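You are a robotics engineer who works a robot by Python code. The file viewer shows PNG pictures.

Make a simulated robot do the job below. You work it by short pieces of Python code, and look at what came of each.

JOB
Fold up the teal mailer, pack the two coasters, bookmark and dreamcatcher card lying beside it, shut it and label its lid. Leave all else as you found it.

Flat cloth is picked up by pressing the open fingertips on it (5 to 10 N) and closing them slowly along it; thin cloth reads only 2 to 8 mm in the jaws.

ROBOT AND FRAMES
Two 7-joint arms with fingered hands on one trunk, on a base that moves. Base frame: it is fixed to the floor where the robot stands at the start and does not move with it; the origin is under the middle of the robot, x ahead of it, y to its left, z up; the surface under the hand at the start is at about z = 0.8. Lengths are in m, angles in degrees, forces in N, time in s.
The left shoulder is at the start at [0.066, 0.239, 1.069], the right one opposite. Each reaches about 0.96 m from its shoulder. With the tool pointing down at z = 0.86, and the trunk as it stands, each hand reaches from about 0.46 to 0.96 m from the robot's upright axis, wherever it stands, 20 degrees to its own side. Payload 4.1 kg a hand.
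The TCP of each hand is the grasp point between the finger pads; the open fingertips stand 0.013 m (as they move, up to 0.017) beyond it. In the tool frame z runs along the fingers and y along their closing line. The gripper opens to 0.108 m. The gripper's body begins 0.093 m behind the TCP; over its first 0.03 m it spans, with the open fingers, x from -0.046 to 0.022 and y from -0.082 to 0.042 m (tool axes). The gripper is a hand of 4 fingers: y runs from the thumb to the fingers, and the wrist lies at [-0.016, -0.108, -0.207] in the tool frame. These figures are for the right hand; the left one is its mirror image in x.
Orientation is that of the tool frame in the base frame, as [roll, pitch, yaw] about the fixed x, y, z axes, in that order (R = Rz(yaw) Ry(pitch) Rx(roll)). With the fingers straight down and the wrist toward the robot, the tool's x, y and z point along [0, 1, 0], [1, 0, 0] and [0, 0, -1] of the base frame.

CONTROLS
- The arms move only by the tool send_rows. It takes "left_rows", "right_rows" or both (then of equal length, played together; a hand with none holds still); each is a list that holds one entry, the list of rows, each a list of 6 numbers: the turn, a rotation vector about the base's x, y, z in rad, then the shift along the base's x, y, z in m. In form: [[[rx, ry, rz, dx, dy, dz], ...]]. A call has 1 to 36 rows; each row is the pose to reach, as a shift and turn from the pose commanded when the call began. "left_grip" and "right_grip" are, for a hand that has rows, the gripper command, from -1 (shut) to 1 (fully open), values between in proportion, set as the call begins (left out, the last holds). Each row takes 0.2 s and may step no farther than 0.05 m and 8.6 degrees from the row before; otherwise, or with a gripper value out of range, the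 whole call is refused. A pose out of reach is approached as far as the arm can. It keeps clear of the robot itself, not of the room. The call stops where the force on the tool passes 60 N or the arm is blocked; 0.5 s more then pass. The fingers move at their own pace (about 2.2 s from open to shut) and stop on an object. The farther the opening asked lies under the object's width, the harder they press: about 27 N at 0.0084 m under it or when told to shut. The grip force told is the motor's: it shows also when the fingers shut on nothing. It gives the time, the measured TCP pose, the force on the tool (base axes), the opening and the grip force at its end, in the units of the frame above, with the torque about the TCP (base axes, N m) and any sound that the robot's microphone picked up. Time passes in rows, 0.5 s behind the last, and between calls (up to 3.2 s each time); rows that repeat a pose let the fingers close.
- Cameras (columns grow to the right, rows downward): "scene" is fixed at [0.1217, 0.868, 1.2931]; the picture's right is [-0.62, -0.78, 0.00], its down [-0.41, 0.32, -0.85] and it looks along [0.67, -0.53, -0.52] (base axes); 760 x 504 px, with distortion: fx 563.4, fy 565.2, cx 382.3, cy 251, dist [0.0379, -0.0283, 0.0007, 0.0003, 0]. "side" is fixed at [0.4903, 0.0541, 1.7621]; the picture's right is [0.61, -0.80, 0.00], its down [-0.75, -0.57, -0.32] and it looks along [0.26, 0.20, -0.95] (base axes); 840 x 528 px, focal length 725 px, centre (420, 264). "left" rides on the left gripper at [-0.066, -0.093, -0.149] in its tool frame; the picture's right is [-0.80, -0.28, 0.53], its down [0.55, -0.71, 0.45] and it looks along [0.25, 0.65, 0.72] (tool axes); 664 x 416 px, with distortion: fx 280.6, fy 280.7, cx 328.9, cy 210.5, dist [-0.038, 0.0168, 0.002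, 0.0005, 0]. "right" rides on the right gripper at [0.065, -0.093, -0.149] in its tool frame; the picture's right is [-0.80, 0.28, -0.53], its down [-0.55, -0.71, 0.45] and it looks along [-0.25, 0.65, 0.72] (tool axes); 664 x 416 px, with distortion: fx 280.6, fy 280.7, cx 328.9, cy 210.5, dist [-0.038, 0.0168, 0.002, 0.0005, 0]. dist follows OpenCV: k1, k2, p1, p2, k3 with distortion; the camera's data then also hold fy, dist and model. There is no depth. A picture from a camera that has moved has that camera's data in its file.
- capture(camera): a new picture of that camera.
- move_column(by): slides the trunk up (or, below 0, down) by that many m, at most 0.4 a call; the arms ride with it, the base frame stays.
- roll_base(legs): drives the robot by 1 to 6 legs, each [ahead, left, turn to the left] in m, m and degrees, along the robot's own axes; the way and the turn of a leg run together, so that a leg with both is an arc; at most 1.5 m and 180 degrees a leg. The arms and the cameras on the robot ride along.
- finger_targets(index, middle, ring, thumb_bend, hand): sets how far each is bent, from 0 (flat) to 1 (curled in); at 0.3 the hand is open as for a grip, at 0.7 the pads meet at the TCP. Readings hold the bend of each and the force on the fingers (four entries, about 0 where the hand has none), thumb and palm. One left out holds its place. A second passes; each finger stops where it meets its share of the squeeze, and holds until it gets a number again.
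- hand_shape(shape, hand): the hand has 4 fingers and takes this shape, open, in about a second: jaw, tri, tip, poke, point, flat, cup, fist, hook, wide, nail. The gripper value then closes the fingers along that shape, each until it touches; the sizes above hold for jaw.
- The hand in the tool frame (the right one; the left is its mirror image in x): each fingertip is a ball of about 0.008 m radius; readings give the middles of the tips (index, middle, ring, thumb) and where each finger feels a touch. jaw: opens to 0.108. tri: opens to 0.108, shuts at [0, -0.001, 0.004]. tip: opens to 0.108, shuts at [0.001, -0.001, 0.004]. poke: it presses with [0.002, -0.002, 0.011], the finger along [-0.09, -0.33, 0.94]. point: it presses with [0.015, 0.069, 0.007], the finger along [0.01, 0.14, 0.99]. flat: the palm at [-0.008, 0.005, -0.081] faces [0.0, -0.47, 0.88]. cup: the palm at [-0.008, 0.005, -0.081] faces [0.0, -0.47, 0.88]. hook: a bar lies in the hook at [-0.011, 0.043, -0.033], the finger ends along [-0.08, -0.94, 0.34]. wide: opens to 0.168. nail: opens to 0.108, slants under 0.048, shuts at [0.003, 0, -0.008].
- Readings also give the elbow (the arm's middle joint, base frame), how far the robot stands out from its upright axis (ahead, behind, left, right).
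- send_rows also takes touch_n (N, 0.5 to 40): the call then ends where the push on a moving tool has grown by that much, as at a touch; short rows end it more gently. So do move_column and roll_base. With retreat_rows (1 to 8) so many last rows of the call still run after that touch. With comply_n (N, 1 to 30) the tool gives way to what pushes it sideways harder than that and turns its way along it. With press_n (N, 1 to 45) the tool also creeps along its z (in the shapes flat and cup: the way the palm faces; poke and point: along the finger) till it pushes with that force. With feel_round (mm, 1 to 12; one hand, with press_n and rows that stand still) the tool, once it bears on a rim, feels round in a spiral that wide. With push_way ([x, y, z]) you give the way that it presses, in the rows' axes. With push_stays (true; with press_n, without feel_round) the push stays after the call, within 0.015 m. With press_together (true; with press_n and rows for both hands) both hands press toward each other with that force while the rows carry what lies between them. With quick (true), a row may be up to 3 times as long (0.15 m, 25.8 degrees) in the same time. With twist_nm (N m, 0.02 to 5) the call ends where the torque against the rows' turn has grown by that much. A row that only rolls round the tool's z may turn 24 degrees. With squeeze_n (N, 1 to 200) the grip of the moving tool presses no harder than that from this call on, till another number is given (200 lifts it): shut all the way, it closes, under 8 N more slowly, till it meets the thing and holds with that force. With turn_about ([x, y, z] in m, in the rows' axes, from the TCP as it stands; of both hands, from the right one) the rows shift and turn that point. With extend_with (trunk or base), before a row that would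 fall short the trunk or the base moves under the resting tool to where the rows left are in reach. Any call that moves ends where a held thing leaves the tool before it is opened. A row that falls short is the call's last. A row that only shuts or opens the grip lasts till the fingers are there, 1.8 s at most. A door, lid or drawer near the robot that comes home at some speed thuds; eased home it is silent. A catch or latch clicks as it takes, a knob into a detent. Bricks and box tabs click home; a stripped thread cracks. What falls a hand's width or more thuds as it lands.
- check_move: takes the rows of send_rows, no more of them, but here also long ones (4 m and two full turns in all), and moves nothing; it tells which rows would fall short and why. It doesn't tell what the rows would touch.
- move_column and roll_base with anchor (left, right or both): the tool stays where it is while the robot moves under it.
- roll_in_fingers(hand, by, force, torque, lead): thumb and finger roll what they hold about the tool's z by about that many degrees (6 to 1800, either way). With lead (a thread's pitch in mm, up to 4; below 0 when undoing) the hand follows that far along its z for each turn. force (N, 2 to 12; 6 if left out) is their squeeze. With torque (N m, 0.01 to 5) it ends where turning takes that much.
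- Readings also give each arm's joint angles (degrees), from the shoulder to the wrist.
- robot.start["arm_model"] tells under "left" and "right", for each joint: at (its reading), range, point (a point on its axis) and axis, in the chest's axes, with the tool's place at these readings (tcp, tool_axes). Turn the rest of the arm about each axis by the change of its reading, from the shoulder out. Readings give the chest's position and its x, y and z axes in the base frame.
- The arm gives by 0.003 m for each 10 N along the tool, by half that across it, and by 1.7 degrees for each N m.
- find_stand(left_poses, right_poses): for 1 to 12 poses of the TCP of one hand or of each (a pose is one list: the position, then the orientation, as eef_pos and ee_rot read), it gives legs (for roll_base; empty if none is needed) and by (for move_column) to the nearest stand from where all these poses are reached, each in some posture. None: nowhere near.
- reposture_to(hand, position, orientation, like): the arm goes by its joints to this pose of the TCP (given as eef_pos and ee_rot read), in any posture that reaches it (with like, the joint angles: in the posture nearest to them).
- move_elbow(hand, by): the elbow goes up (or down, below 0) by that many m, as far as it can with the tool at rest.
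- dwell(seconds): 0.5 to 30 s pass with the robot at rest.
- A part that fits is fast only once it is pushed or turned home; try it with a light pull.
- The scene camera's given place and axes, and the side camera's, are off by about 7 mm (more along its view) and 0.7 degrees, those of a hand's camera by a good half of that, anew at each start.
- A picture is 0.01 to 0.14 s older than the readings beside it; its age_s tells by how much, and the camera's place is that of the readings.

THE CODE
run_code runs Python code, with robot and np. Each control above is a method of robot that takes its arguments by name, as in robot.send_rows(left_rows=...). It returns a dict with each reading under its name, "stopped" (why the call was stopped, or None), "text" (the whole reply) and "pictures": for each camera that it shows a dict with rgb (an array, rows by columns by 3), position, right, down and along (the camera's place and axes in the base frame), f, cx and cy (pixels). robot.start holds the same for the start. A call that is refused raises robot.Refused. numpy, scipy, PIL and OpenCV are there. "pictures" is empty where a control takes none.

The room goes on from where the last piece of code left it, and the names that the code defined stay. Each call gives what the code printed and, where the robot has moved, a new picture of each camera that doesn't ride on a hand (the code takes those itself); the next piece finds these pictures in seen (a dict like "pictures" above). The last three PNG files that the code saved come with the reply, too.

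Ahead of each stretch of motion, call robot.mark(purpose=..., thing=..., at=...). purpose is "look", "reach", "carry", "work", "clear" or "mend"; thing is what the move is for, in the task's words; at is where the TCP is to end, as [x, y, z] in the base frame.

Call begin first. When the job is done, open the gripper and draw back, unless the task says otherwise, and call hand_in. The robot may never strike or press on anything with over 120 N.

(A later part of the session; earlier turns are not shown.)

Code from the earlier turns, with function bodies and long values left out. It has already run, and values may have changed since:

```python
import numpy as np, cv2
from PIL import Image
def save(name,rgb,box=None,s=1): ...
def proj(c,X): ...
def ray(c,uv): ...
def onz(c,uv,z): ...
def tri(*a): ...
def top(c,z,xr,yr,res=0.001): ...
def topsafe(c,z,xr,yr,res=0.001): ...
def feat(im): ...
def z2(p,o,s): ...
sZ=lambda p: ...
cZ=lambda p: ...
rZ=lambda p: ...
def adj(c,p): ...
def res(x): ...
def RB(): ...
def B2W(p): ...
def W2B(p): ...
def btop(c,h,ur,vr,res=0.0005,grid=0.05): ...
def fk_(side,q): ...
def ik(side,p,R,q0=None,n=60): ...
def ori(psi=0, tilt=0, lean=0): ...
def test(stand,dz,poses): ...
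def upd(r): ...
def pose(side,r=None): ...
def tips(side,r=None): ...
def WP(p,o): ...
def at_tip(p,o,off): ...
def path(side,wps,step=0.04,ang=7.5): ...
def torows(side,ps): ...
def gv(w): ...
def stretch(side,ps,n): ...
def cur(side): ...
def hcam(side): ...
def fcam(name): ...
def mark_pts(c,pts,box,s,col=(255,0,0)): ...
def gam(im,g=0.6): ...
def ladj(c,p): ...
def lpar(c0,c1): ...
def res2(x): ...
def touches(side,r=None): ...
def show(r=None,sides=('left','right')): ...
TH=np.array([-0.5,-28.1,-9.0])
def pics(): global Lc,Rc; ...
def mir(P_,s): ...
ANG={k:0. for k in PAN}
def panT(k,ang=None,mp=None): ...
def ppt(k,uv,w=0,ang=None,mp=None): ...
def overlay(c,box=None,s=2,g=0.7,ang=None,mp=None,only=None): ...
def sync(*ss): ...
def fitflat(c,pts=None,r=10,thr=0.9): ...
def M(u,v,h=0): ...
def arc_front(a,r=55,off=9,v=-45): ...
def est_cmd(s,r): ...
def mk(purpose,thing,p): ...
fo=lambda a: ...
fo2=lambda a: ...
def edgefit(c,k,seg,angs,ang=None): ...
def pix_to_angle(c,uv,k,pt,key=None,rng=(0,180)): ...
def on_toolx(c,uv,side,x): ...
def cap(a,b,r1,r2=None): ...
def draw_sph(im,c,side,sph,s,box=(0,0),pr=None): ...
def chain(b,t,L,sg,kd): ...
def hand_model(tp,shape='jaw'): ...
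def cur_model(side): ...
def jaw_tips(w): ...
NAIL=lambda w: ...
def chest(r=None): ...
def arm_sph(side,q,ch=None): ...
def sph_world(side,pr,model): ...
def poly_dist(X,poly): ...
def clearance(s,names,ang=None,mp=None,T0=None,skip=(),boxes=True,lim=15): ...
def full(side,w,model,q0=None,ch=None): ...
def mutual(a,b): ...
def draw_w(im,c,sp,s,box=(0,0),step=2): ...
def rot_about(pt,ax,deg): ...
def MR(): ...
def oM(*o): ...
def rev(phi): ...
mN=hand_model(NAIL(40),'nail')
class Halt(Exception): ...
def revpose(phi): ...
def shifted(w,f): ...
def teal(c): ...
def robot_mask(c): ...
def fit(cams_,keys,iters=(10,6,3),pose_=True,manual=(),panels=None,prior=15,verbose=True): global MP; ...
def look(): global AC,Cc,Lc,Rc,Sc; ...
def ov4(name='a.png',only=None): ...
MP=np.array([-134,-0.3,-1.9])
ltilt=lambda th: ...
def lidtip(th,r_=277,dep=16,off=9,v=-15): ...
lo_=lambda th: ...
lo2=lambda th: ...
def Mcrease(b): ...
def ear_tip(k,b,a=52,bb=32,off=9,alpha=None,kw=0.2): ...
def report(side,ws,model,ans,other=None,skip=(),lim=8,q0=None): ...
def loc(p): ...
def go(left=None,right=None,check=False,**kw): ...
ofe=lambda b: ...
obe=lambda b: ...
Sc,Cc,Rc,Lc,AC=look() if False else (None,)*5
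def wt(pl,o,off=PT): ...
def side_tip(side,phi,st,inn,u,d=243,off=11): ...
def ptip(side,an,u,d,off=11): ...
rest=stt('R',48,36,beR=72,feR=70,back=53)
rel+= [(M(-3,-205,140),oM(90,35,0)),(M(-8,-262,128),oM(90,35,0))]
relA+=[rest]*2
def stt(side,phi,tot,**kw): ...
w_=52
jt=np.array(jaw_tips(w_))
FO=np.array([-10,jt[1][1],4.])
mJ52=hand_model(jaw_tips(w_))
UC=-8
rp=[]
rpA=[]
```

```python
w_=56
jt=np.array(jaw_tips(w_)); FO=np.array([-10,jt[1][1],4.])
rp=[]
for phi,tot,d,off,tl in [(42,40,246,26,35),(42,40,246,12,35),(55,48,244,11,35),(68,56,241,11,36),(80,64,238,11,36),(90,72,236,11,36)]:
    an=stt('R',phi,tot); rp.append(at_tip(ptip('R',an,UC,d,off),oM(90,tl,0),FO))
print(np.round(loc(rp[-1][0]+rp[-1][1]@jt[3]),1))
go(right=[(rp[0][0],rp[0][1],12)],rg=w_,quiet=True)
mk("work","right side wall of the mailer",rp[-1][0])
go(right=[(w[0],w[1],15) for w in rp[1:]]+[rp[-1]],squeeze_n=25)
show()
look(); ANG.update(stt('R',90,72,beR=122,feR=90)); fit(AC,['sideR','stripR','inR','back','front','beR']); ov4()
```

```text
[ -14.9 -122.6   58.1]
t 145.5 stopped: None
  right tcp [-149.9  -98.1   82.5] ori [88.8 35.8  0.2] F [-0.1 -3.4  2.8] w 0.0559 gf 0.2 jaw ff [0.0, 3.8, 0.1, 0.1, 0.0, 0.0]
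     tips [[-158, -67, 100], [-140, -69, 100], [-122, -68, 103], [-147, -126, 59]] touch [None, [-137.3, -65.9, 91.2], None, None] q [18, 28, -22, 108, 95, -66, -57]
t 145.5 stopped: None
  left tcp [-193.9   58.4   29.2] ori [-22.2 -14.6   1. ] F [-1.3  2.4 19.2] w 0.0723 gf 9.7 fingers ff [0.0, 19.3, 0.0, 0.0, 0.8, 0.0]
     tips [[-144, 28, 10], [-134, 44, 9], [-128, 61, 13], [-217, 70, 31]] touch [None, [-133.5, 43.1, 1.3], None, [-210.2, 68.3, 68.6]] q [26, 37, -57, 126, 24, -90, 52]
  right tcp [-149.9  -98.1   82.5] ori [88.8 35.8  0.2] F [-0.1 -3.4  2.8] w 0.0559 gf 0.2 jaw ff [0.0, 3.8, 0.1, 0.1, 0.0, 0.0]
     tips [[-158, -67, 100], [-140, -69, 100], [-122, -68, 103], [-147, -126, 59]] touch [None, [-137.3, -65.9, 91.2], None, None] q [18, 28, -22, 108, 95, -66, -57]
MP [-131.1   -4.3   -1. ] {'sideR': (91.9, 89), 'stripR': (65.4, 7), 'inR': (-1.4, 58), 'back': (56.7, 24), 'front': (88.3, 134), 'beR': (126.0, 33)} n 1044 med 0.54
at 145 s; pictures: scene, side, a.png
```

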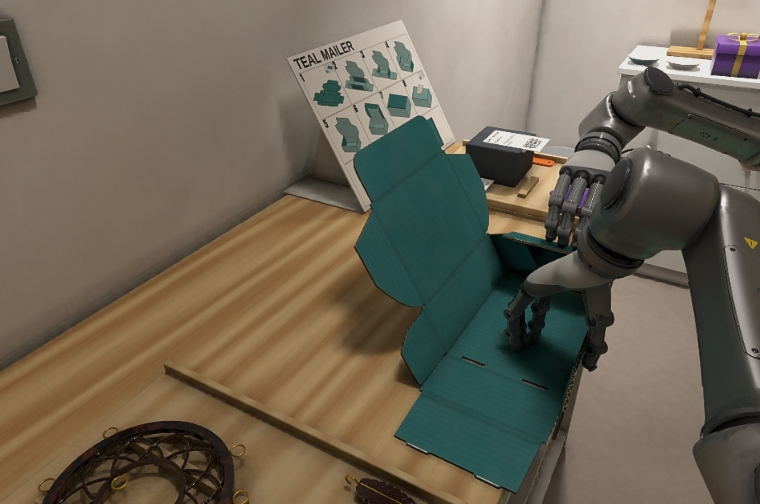

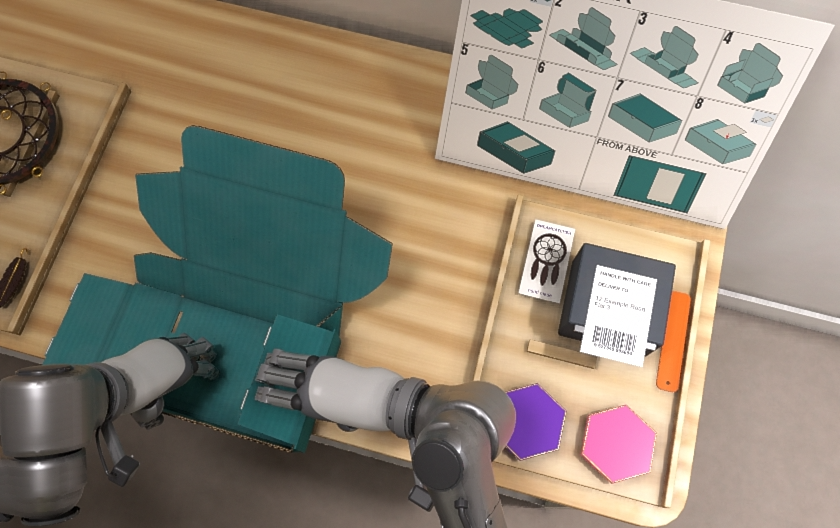

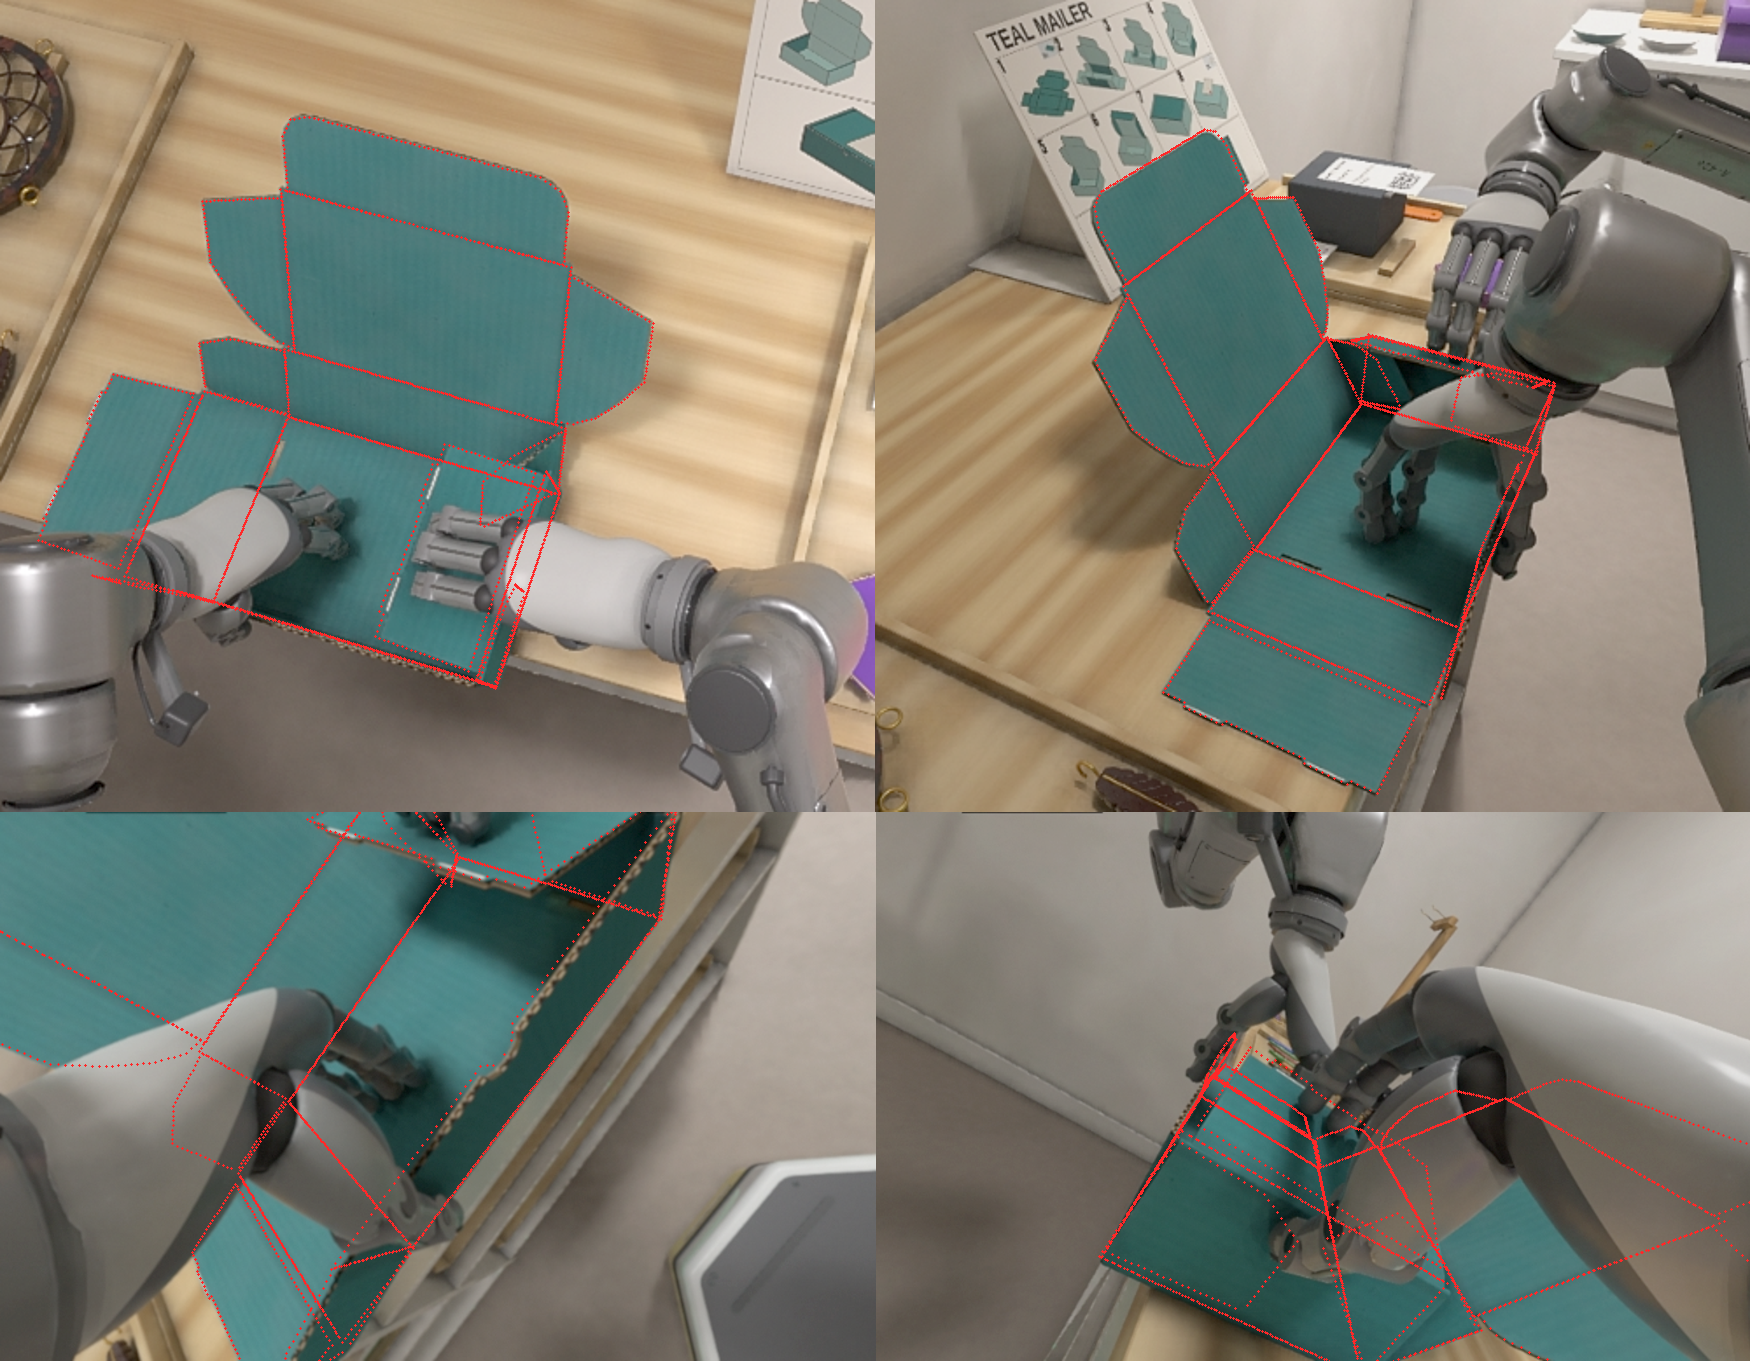

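```python
def plate(a,an=None):
    an=dict(ANG if an is None else an); f=np.clip((a-57)/30,0,1); an['back']=a; an['lid']=1.5+5.5*f; an['tuck']=1+1*f; return an
VL=35
def tuckpt(a,d=326): return ppt('tuck',(d,VL),-1.5,plate(a))[0]
pL,RL=cur('left')
Lup=[(pL+[-6,2,40],RL,20),(pL+[-8,0,95],RL)]
t0=tuckpt(56.7)
Lap=[(M(40,45,235),oM(-5,-12,0)),(t0+[-25,0,62],oM(0,-15,0)),(t0+[5,0,30],oM(0,-15,0),20),(t0+[4,0,0],oM(0,-15,0),15)]
Lpull=[(tuckpt(a),oM(0,tl,0),20) for a,tl in [(62,-13),(68,-10),(74,-7),(80,-3),(84,0),(87,2)]]
mJ70=hand_model(jaw_tips(70)); mJ14=hand_model(jaw_tips(14))
othR=full('right',cur('right'),cur_model('right'))
report('left',[w[:2] for w in Lup+Lap],mJ70,[ANG]*6,other=othR)
report('left',[w[:2] for w in Lpull],mJ14,[plate(a) for a in (62,68,74,80,84,87)],other=othR)
report('right',[cur('right')],cur_model('right'),[plate(87)])
go(left=Lup+Lap+Lpull,check=True)
```

```text
0 [-201   61   65] {} ('index', 'middle', 75) [130 -96  53] 
1 [-203   59  120] {} ('index', 'middle', 78) [ 136 -103   55] 
2 [-90  40 235] {} ('indextip', 'ring', 132) [ 123 -112   66] 
3 [ 54  27 275] {} ('thumbtip', 'ring', 204) [  89 -103   55] 
4 [ 84  27 243] {} ('thumbtip', 'ring', 206) [ 81 -97  52] 
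5 [ 83  27 213] {} ('thumbtip', 'ring', 193) [ 80 -94  52] 
0 [ 56  27 226] {'indextip/tuck': 6, 'middletip/tuck': 6, 'ringtip/tuck': 6, 'thumbtip/tuck': 5} ('thumbtip', 'ring', 192) [ 90 -99  55] 
1 [ 28  28 237] {'indextip/tuck': 6, 'middletip/tuck': 6, 'ringtip/tuck': 6, 'thumbtip/tuck': 6} ('thumbtip', 'ring', 177) [  99 -102   59] 
2 [ -1  28 246] {'indextip/tuck': 6, 'middletip/tuck': 6, 'ringtip/tuck': 6, 'thumbtip/tuck': 6} ('thumbtip', 'ring', 163) [ 108 -105   62] 
3 [-30  29 250] {'indextip/tuck': 6, 'middletip/tuck': 6, 'ringtip/tuck': 6, 'thumb/tuck': 7, 'thumbtip/tuck': 6} ('thumbtip', 'ring', 150) [ 116 -107   65] 
4 [-50  29 252] {'indextip/tuck': 6, 'middletip/tuck': 6, 'ringtip/tuck': 6, 'thumb/tuck': 7, 'thumbtip/tuck': 6} ('thumbtip', 'ring', 143) [ 122 -108   67] 
5 [-65  30 252] {'indextip/tuck': 6, 'middletip/tuck': 6, 'ringtip/tuck': 6, 'thumb/tuck': 6, 'thumbtip/tuck': 6} ('thumbtip', 'ring', 139) [ 125 -109   69] 
0 [-151  -99   81] {'thumbtip/feR': 1, 'thumbtip/sideR': 2, 'indextip/inR': -3, 'middletip/inR': -3, 'ringtip/inR': 0}  [107 -66 -58] 
30 rows: every row is in reach
at 145 s; pictures: scene, side
```

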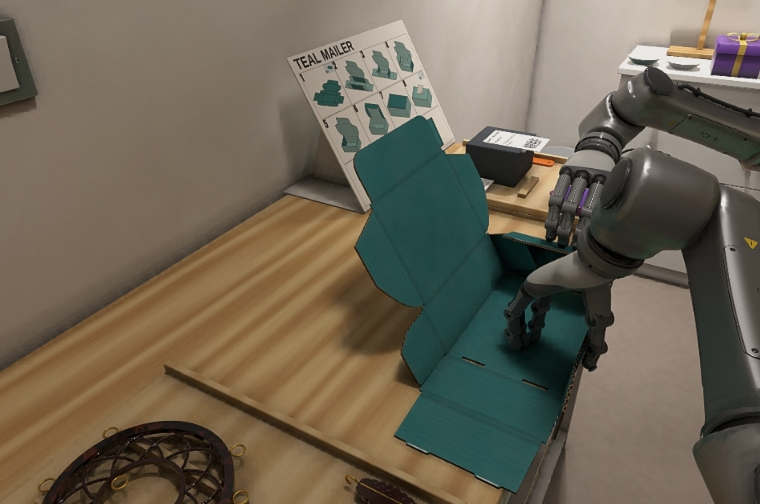

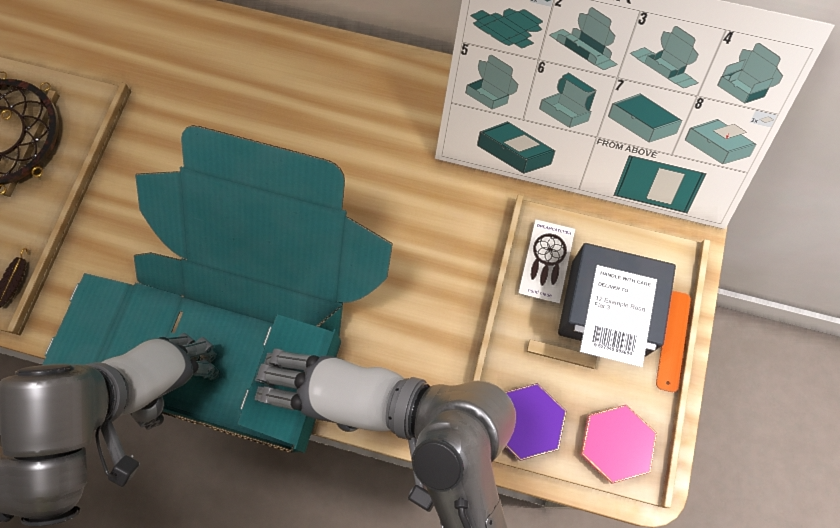

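```python
pR,RR=cur('right')
go(right=[(rp[-1][0]+[0,-1,-3.5],rp[-1][1])],quiet=True)
mk("reach","lid of the mailer, to stand the back wall up",Lap[-1][0])
go(left=Lup+Lap[:3],lg=70)
show()
look(); ANG.update(stt('R',91,70,beR=126,feR=92,front=78)); fit(AC,['sideR','stripR','back','front','beR']); ov4()
```

```text
t 150.3 stopped: None
  left tcp [ 81.6  27.7 239.1] ori [ -1.2 -15.3  -0.1] F [-0.  -0.6 -0.1] w 0.0708 gf 0.0 jaw ff [0.0, 0.0, 0.1, 0.1, 0.1, 0.1]
     tips [[121, 19, 224], [122, 37, 224], [124, 54, 227], [39, 33, 248]] touch None q [70, 32, -55, 84, 56, -90, 59]
t 150.3 stopped: None
  left tcp [ 81.6  27.7 239.1] ori [ -1.2 -15.3  -0.1] F [-0.  -0.6 -0.1] w 0.0708 gf 0.0 jaw ff [0.0, 0.0, 0.1, 0.1, 0.1, 0.1]
     tips [[121, 19, 224], [122, 37, 224], [124, 54, 227], [39, 33, 248]] touch None q [70, 32, -55, 84, 56, -90, 59]
  right tcp [-150.6  -97.1   77.4] ori [88.9 35.8  0.1] F [ 1.1 -0.4  3.4] w 0.0557 gf 0.0 jaw ff [0.0, 3.3, 0.0, 0.0, 0.0, 0.0]
     tips [[-159, -66, 95], [-140, -66, 94], [-123, -67, 98], [-148, -125, 54]] touch [None, [-137.9, -60.9, 86.5], None, None] q [18, 28, -22, 107, 95, -66, -58]
MP [-130.2   -3.4   -0.9] {'sideR': (92.5, 78), 'stripR': (62.9, 17), 'back': (57.5, 33), 'front': (85.8, 100), 'beR': (120.6, 45)} n 969 med 0.69
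at 150 s; pictures: scene, side, a.png
```

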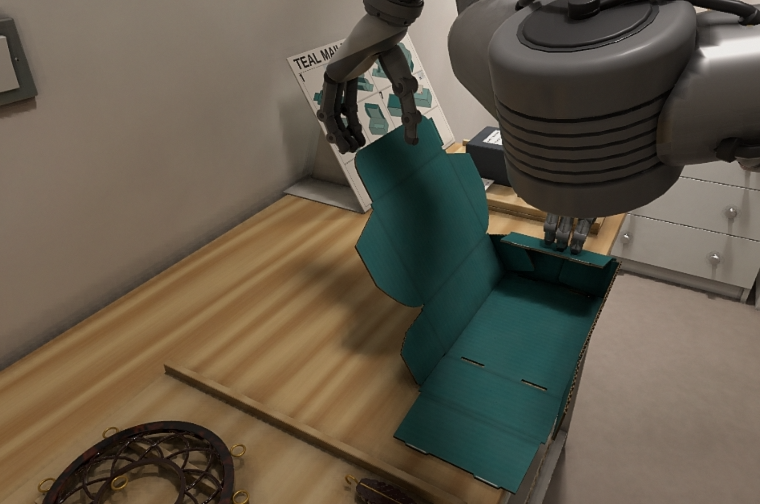

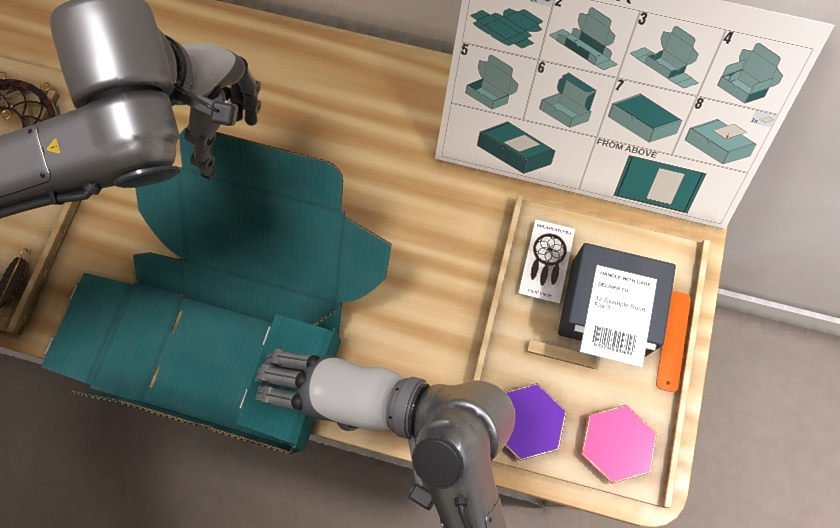

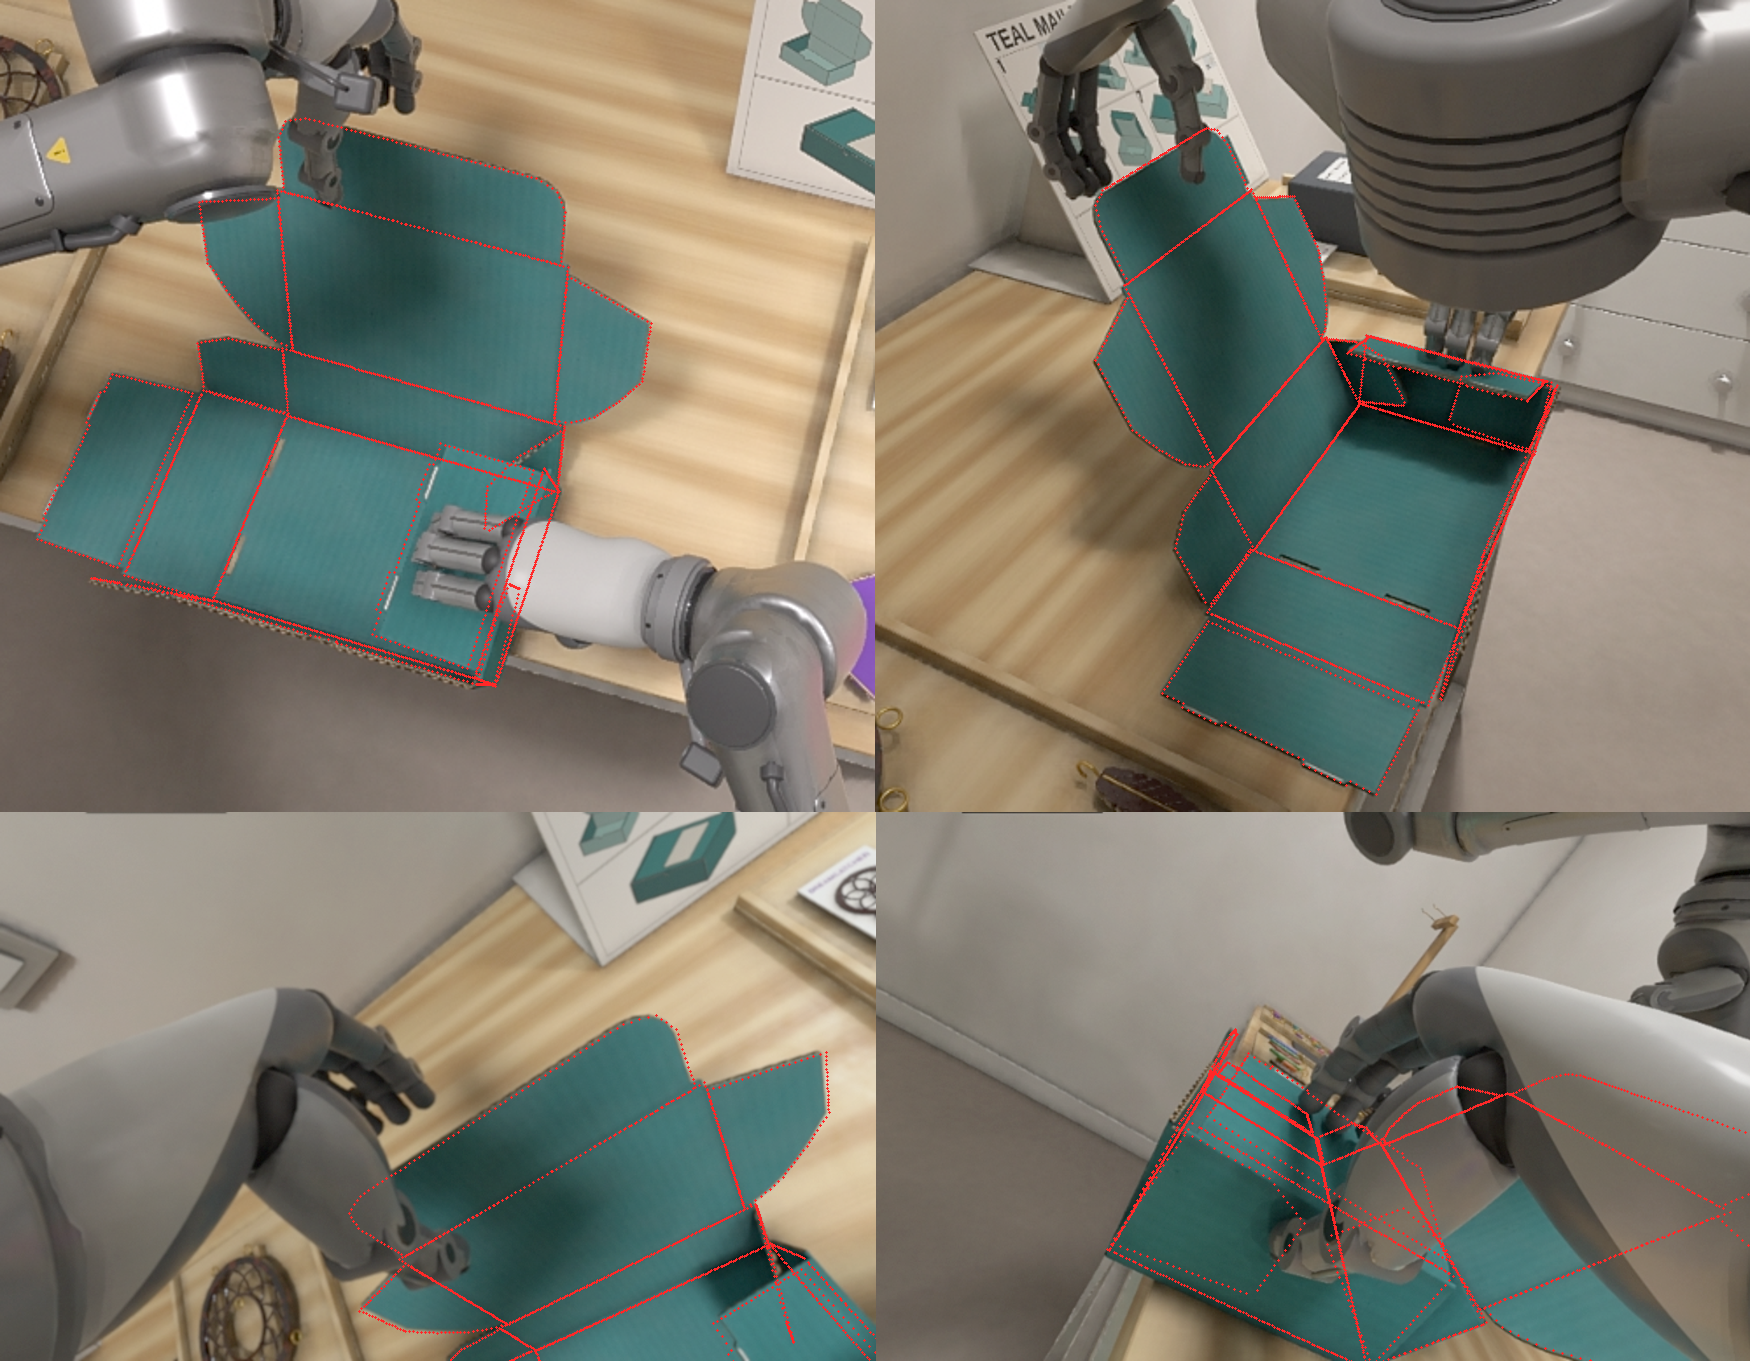

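```python
t0=tuckpt(57.5)
go(left=[(t0+[2,0,0],oM(0,-15,0),6)],lg=16,quiet=True)
Lpull=[(tuckpt(a),oM(0,tl,0),18) for a,tl in [(62,-13),(68,-10),(74,-7),(80,-3),(84,0),(87,2)]]
mk("work","back wall of the mailer",Lpull[-1][0])
go(left=Lpull)
show()
look(); ANG.update(plate(86)); ANG['beR']=92; fit(AC,['sideR','stripR','back','lid','front','beR']); ov4()
```

```text
t 154.5 stopped: None
  left tcp [-62.   31.5 249.7] ori [-0.5  1.9 -0. ] F [-0.2  0.3 -0.3] w 0.015 gf 0.0 jaw ff [0.1, 0.2, 0.0, 0.0, 0.0, 0.0]
     tips [[-46, 23, 246], [-47, 41, 246], [-45, 58, 250], [-79, 31, 246]] touch None q [59, 42, -58, 128, 36, -101, 83]
t 154.5 stopped: None
  left tcp [-62.   31.5 249.7] ori [-0.5  1.9 -0. ] F [-0.2  0.3 -0.3] w 0.015 gf 0.0 jaw ff [0.1, 0.2, 0.0, 0.0, 0.0, 0.0]
     tips [[-46, 23, 246], [-47, 41, 246], [-45, 58, 250], [-79, 31, 246]] touch None q [59, 42, -58, 128, 36, -101, 83]
  right tcp [-150.   -97.2   76.8] ori [88.9 35.8  0.4] F [-1.  -0.3  1.8] w 0.0561 gf 0.0 jaw ff [0.0, 1.8, 0.1, 0.0, 0.0, 0.0]
     tips [[-158, -67, 94], [-140, -66, 95], [-123, -67, 98], [-147, -125, 54]] touch [None, [-136.3, -60.9, 86.7], None, None] q [18, 28, -22, 107, 95, -66, -58]
MP [-132.8   -4.9   -0.6] {'sideR': (88.4, 91), 'stripR': (66.3, 5), 'back': (86.0, 24), 'lid': (5.8, 16), 'front': (87.8, 89), 'beR': (81.5, 37)} n 812 med 0.66
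at 154 s; pictures: scene, side, a.png
```

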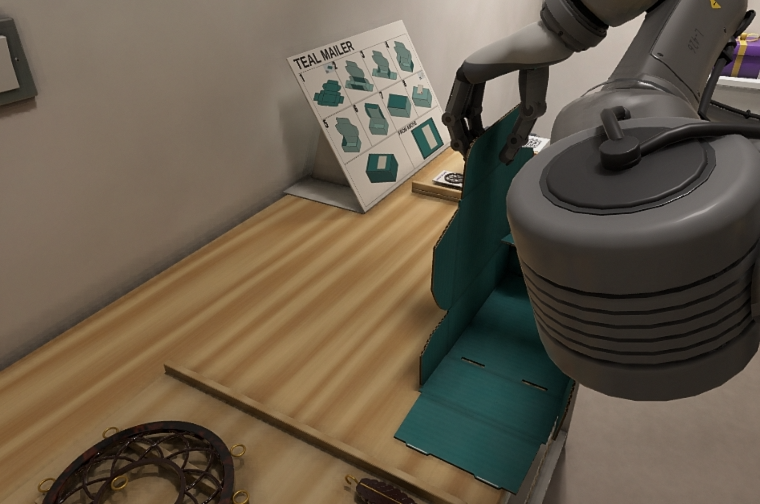

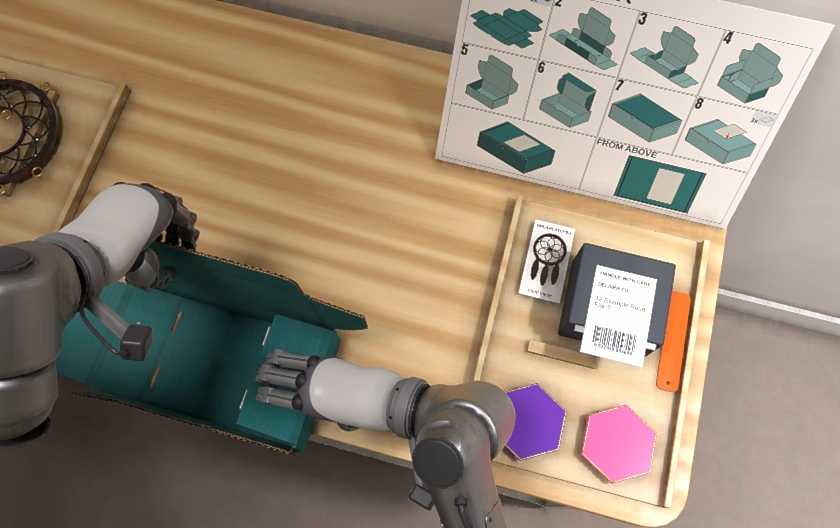

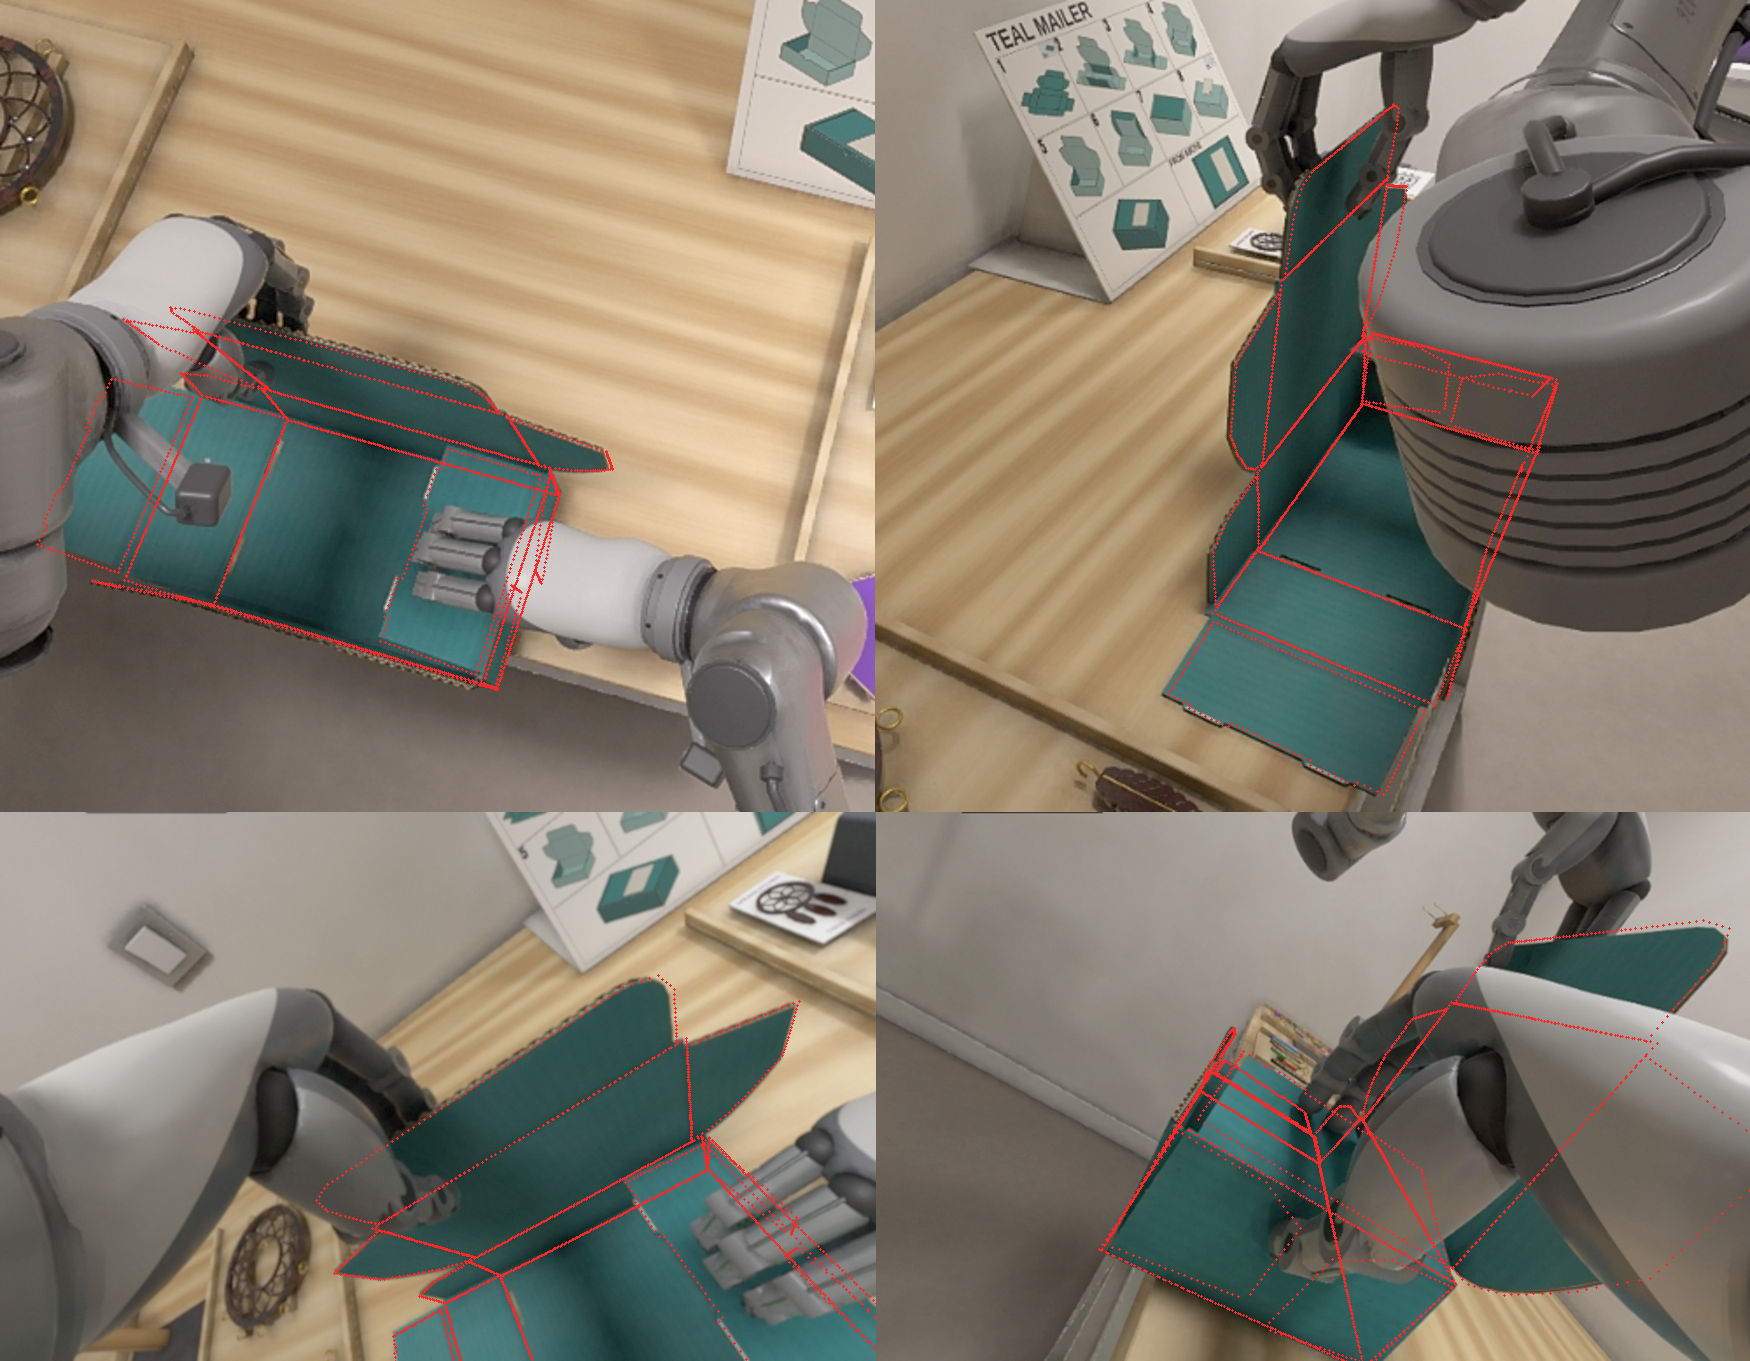

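```python
im=Sc['rgb'] if 'rgb' in Sc else None
def crop(c,box,s=6,g=0.5,name='b.png'):
    im=c['rgb'][box[1]:box[3],box[0]:box[2]].astype(float)/255
    im=(im**g*255).astype(np.uint8)
    im=cv2.resize(im,None,fx=s,fy=s,interpolation=cv2.INTER_CUBIC)
    Image.fromarray(im).save(name); return im
for c in (Sc,Cc): print(c['rgb'].shape)
sc=[c for c in (Sc,Cc) if c['rgb'].shape[1]==760][0]; sdc=[c for c in (Sc,Cc) if c['rgb'].shape[1]==840][0]
crop(sc,(470,200,570,330),7,0.45,'b.png'); crop(Rc,(200,130,420,340),4,0.6,'c.png')
```

```text
(528, 840, 3)
(504, 760, 3)
at 154 s; pictures: b.png, c.png
```

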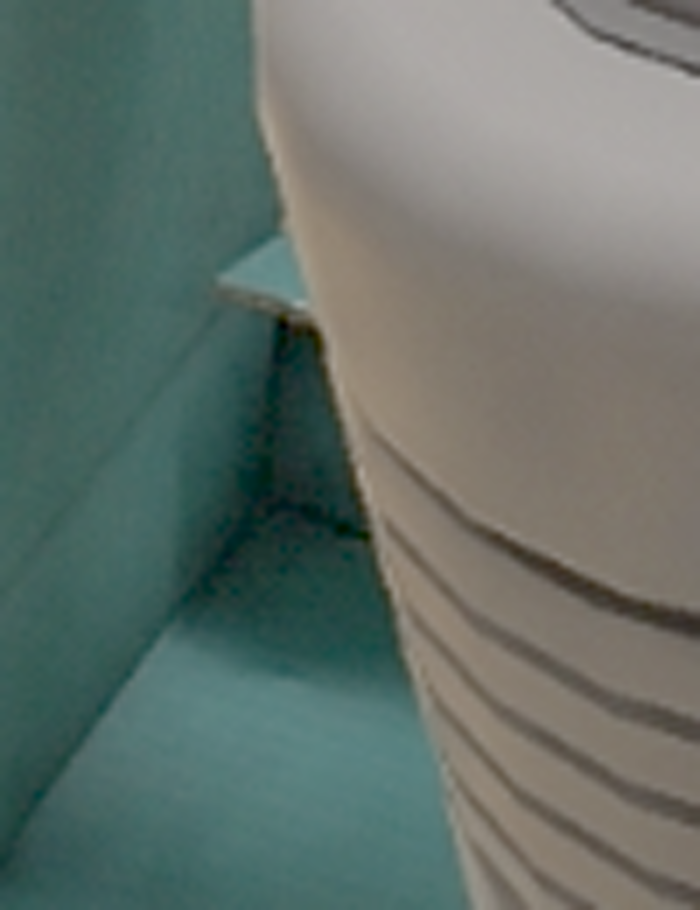

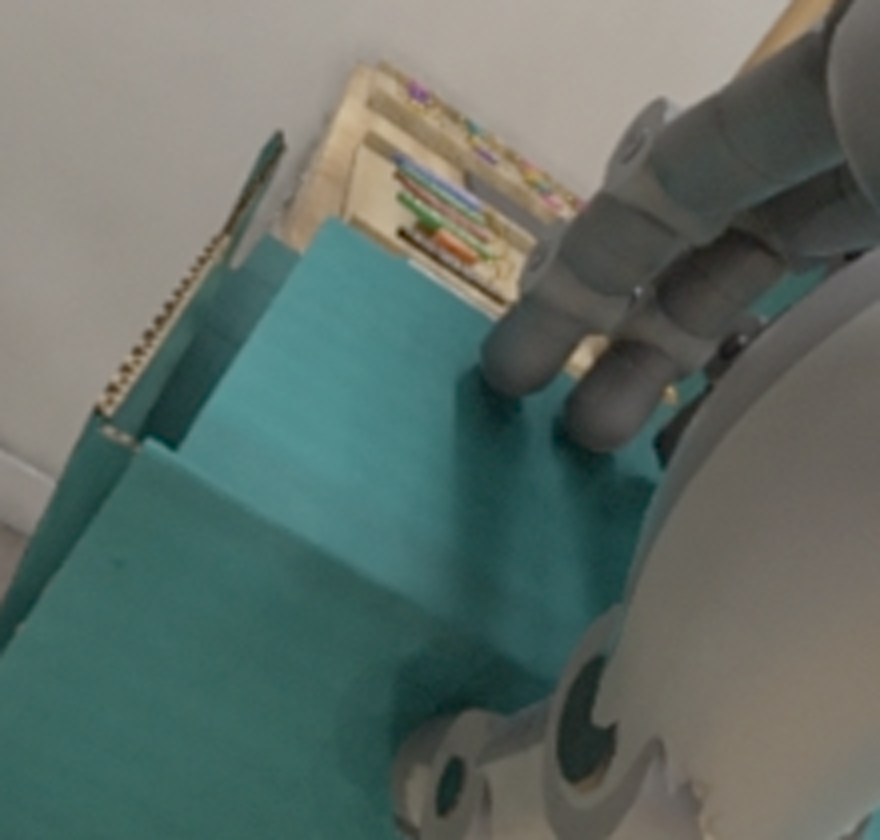

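```python
MP[:]=[-131.0,-3.8,-0.9]
def pinchpose(side,f,t,u):
    # f,t : (v,h) of finger tip and thumb tip (local, v positive outward sign handled by caller)
    f=np.array(f,float);t=np.array(t,float); dv=abs(f[0]-t[0]); dh=f[1]-t[1]
    sp=np.hypot(dv,dh); tl=np.degrees(np.arctan2(dh,dv))+np.degrees(np.arctan2(1.5,sp)); w=sp-16
    sg=1 if side=='R' else -1
    o=oM(90*sg,tl,0); jt=np.array(jaw_tips(w))
    off=np.array([-10*sg,jt[1][1],4.])
    return at_tip(M(u,f[0],f[1]),o,off),w
RS=[pinchpose('R',f,t,UC) for f,t in [((-57,82),(-122,52)),((-55,65),(-122,47)),((-60,48.5),(-122,41)),((-70.5,35),(-122,33)),((-81,27.5),(-122,27)),((-93,24),(-122,24))]]
print([round(w,1) for p,w in RS])
for (p_,w),T in zip(RS,(90,110,130,150,165,180)):
    report('right',[p_],hand_model(jaw_tips(w)),[stt('R',90,T,beR=90,feR=90)],other=full('left',cur('left'),cur_model('left')))
mk("work","right inner wall of the mailer",RS[-1][0][0])
go(right=[(RS[0][0][0],RS[0][0][1],8),(RS[1][0][0],RS[1][0][1],8)])
go(right=[(RS[2][0][0],RS[2][0][1],8)],rg=RS[2][1])
show()
look(); ANG.update(stt('R',90,130,beR=90,feR=90)); fit(AC,['sideR','stripR','inR','back','lid','front']); ov4()
```

```text
[np.float64(55.6), np.float64(53.4), np.float64(46.5), np.float64(35.5), np.float64(25.0), np.float64(13.0)]
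0 [-150  -94   70] {'thumbtip/feR': 1, 'thumbtip/sideR': 0, 'indextip/inR': -2, 'middletip/inR': -1, 'ringtip/inR': 2} ('ring', 'thumbtip', 138) [110 -67 -49] 
0 [-150  -93   59] {'thumbtip/feR': 1, 'thumb/sideR': 7, 'thumbtip/sideR': 0, 'indextip/inR': 0, 'middletip/inR': 1, 'ringtip/inR': 4} ('ring', 'thumbtip', 141) [112 -69 -41] 
0 [-150  -95   48] {'thumb/feR': 6, 'thumbtip/feR': 1, 'thumb/sideR': 4, 'thumbtip/sideR': 0, 'thumb/stripR': 7, 'indextip/inR': 0, 'middletip/inR': 1, 'ringtip/inR': 3} ('ring', 'thumbtip', 142) [112 -72 -35] 
0 [-151 -100   37] {'thumb/feR': 3, 'thumbtip/feR': 1, 'thumb/sideR': 2, 'thumbtip/sideR': 0, 'thumb/stripR': 6, 'indextip/inR': 0, 'middletip/inR': 1, 'ringtip/inR': 2} ('ring', 'thumbtip', 149) [111 -73 -33] 
0 [-151 -105   30] {'thumb/feR': 3, 'thumbtip/feR': 2, 'thumb/sideR': 2, 'thumbtip/sideR': 1, 'thumb/stripR': 7, 'indextip/inR': 0, 'middletip/inR': 0, 'ringtip/inR': 1} ('arm', 'cam', 156) [111 -74 -34] 
0 [-151 -111   27] {'thumb/feR': 4, 'thumbtip/feR': 2, 'thumb/sideR': 3, 'thumbtip/sideR': 1, 'index/inR': 8, 'indextip/inR': 0, 'middletip/inR': 0, 'ringtip/inR': 0} ('arm', 'cam', 162) [111 -73 -35] 
t 155.8 stopped: None
  right tcp [-148.   -90.8   59.3] ori [88.8 16.   0.2] F [-0.4  0.5  1.2] w 0.0561 gf 0.0 jaw ff [0.0, 1.9, 0.0, 0.0, 0.0, 0.0]
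     tips [[-156, -56, 65], [-138, -55, 65], [-120, -55, 69], [-145, -125, 46]] touch [None, [-135.9, -53.8, 56.1], None, None] q [24, 30, -33, 112, 75, -69, -40]
t 156.8 stopped: None
  right tcp [-150.7  -95.5   47.2] ori [89.1  8.2  0.4] F [0.7 1.4 2.7] w 0.0454 gf 5.3 jaw ff [1.7, 1.3, 0.1, 0.0, 1.7, 0.0]
     tips [[-158, -65, 48], [-140, -63, 48], [-123, -69, 50], [-150, -124, 40]] touch [[-158.3, -69.3, 42.5], [-142.9, -63.5, 38.5], None, [-148.7, -116.6, 40.6]] q [26, 30, -37, 113, 69, -73, -36]
t 156.8 stopped: None
  left tcp [-62.1  31.9 249.7] ori [-0.5  1.8 -0. ] F [-0.3  0.1  0.1] w 0.015 gf 0.1 jaw ff [0.0, 0.2, 0.0, 0.1, 0.1, 0.1]
     tips [[-46, 23, 246], [-46, 42, 246], [-45, 59, 250], [-79, 32, 246]] touch None q [59, 42, -58, 128, 36, -101, 83]
  right tcp [-150.7  -95.5   47.2] ori [89.1  8.2  0.4] F [0.7 1.4 2.7] w 0.0454 gf 5.3 jaw ff [1.7, 1.3, 0.1, 0.0, 1.7, 0.0]
     tips [[-158, -65, 48], [-140, -63, 48], [-123, -69, 50], [-150, -124, 40]] touch [[-158.3, -69.3, 42.5], [-142.9, -63.5, 38.5], None, [-148.7, -116.6, 40.6]] q [26, 30, -37, 113, 69, -73, -36]
MP [-131.    -5.3   -1.1] {'sideR': (90.2, 92), 'stripR': (316.8, 2), 'inR': (580.4, 31), 'back': (88.2, 29), 'lid': (3.2, 15), 'front': (88.4, 130)} n 956 med 0.47
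at 157 s; pictures: scene, side, a.png
```

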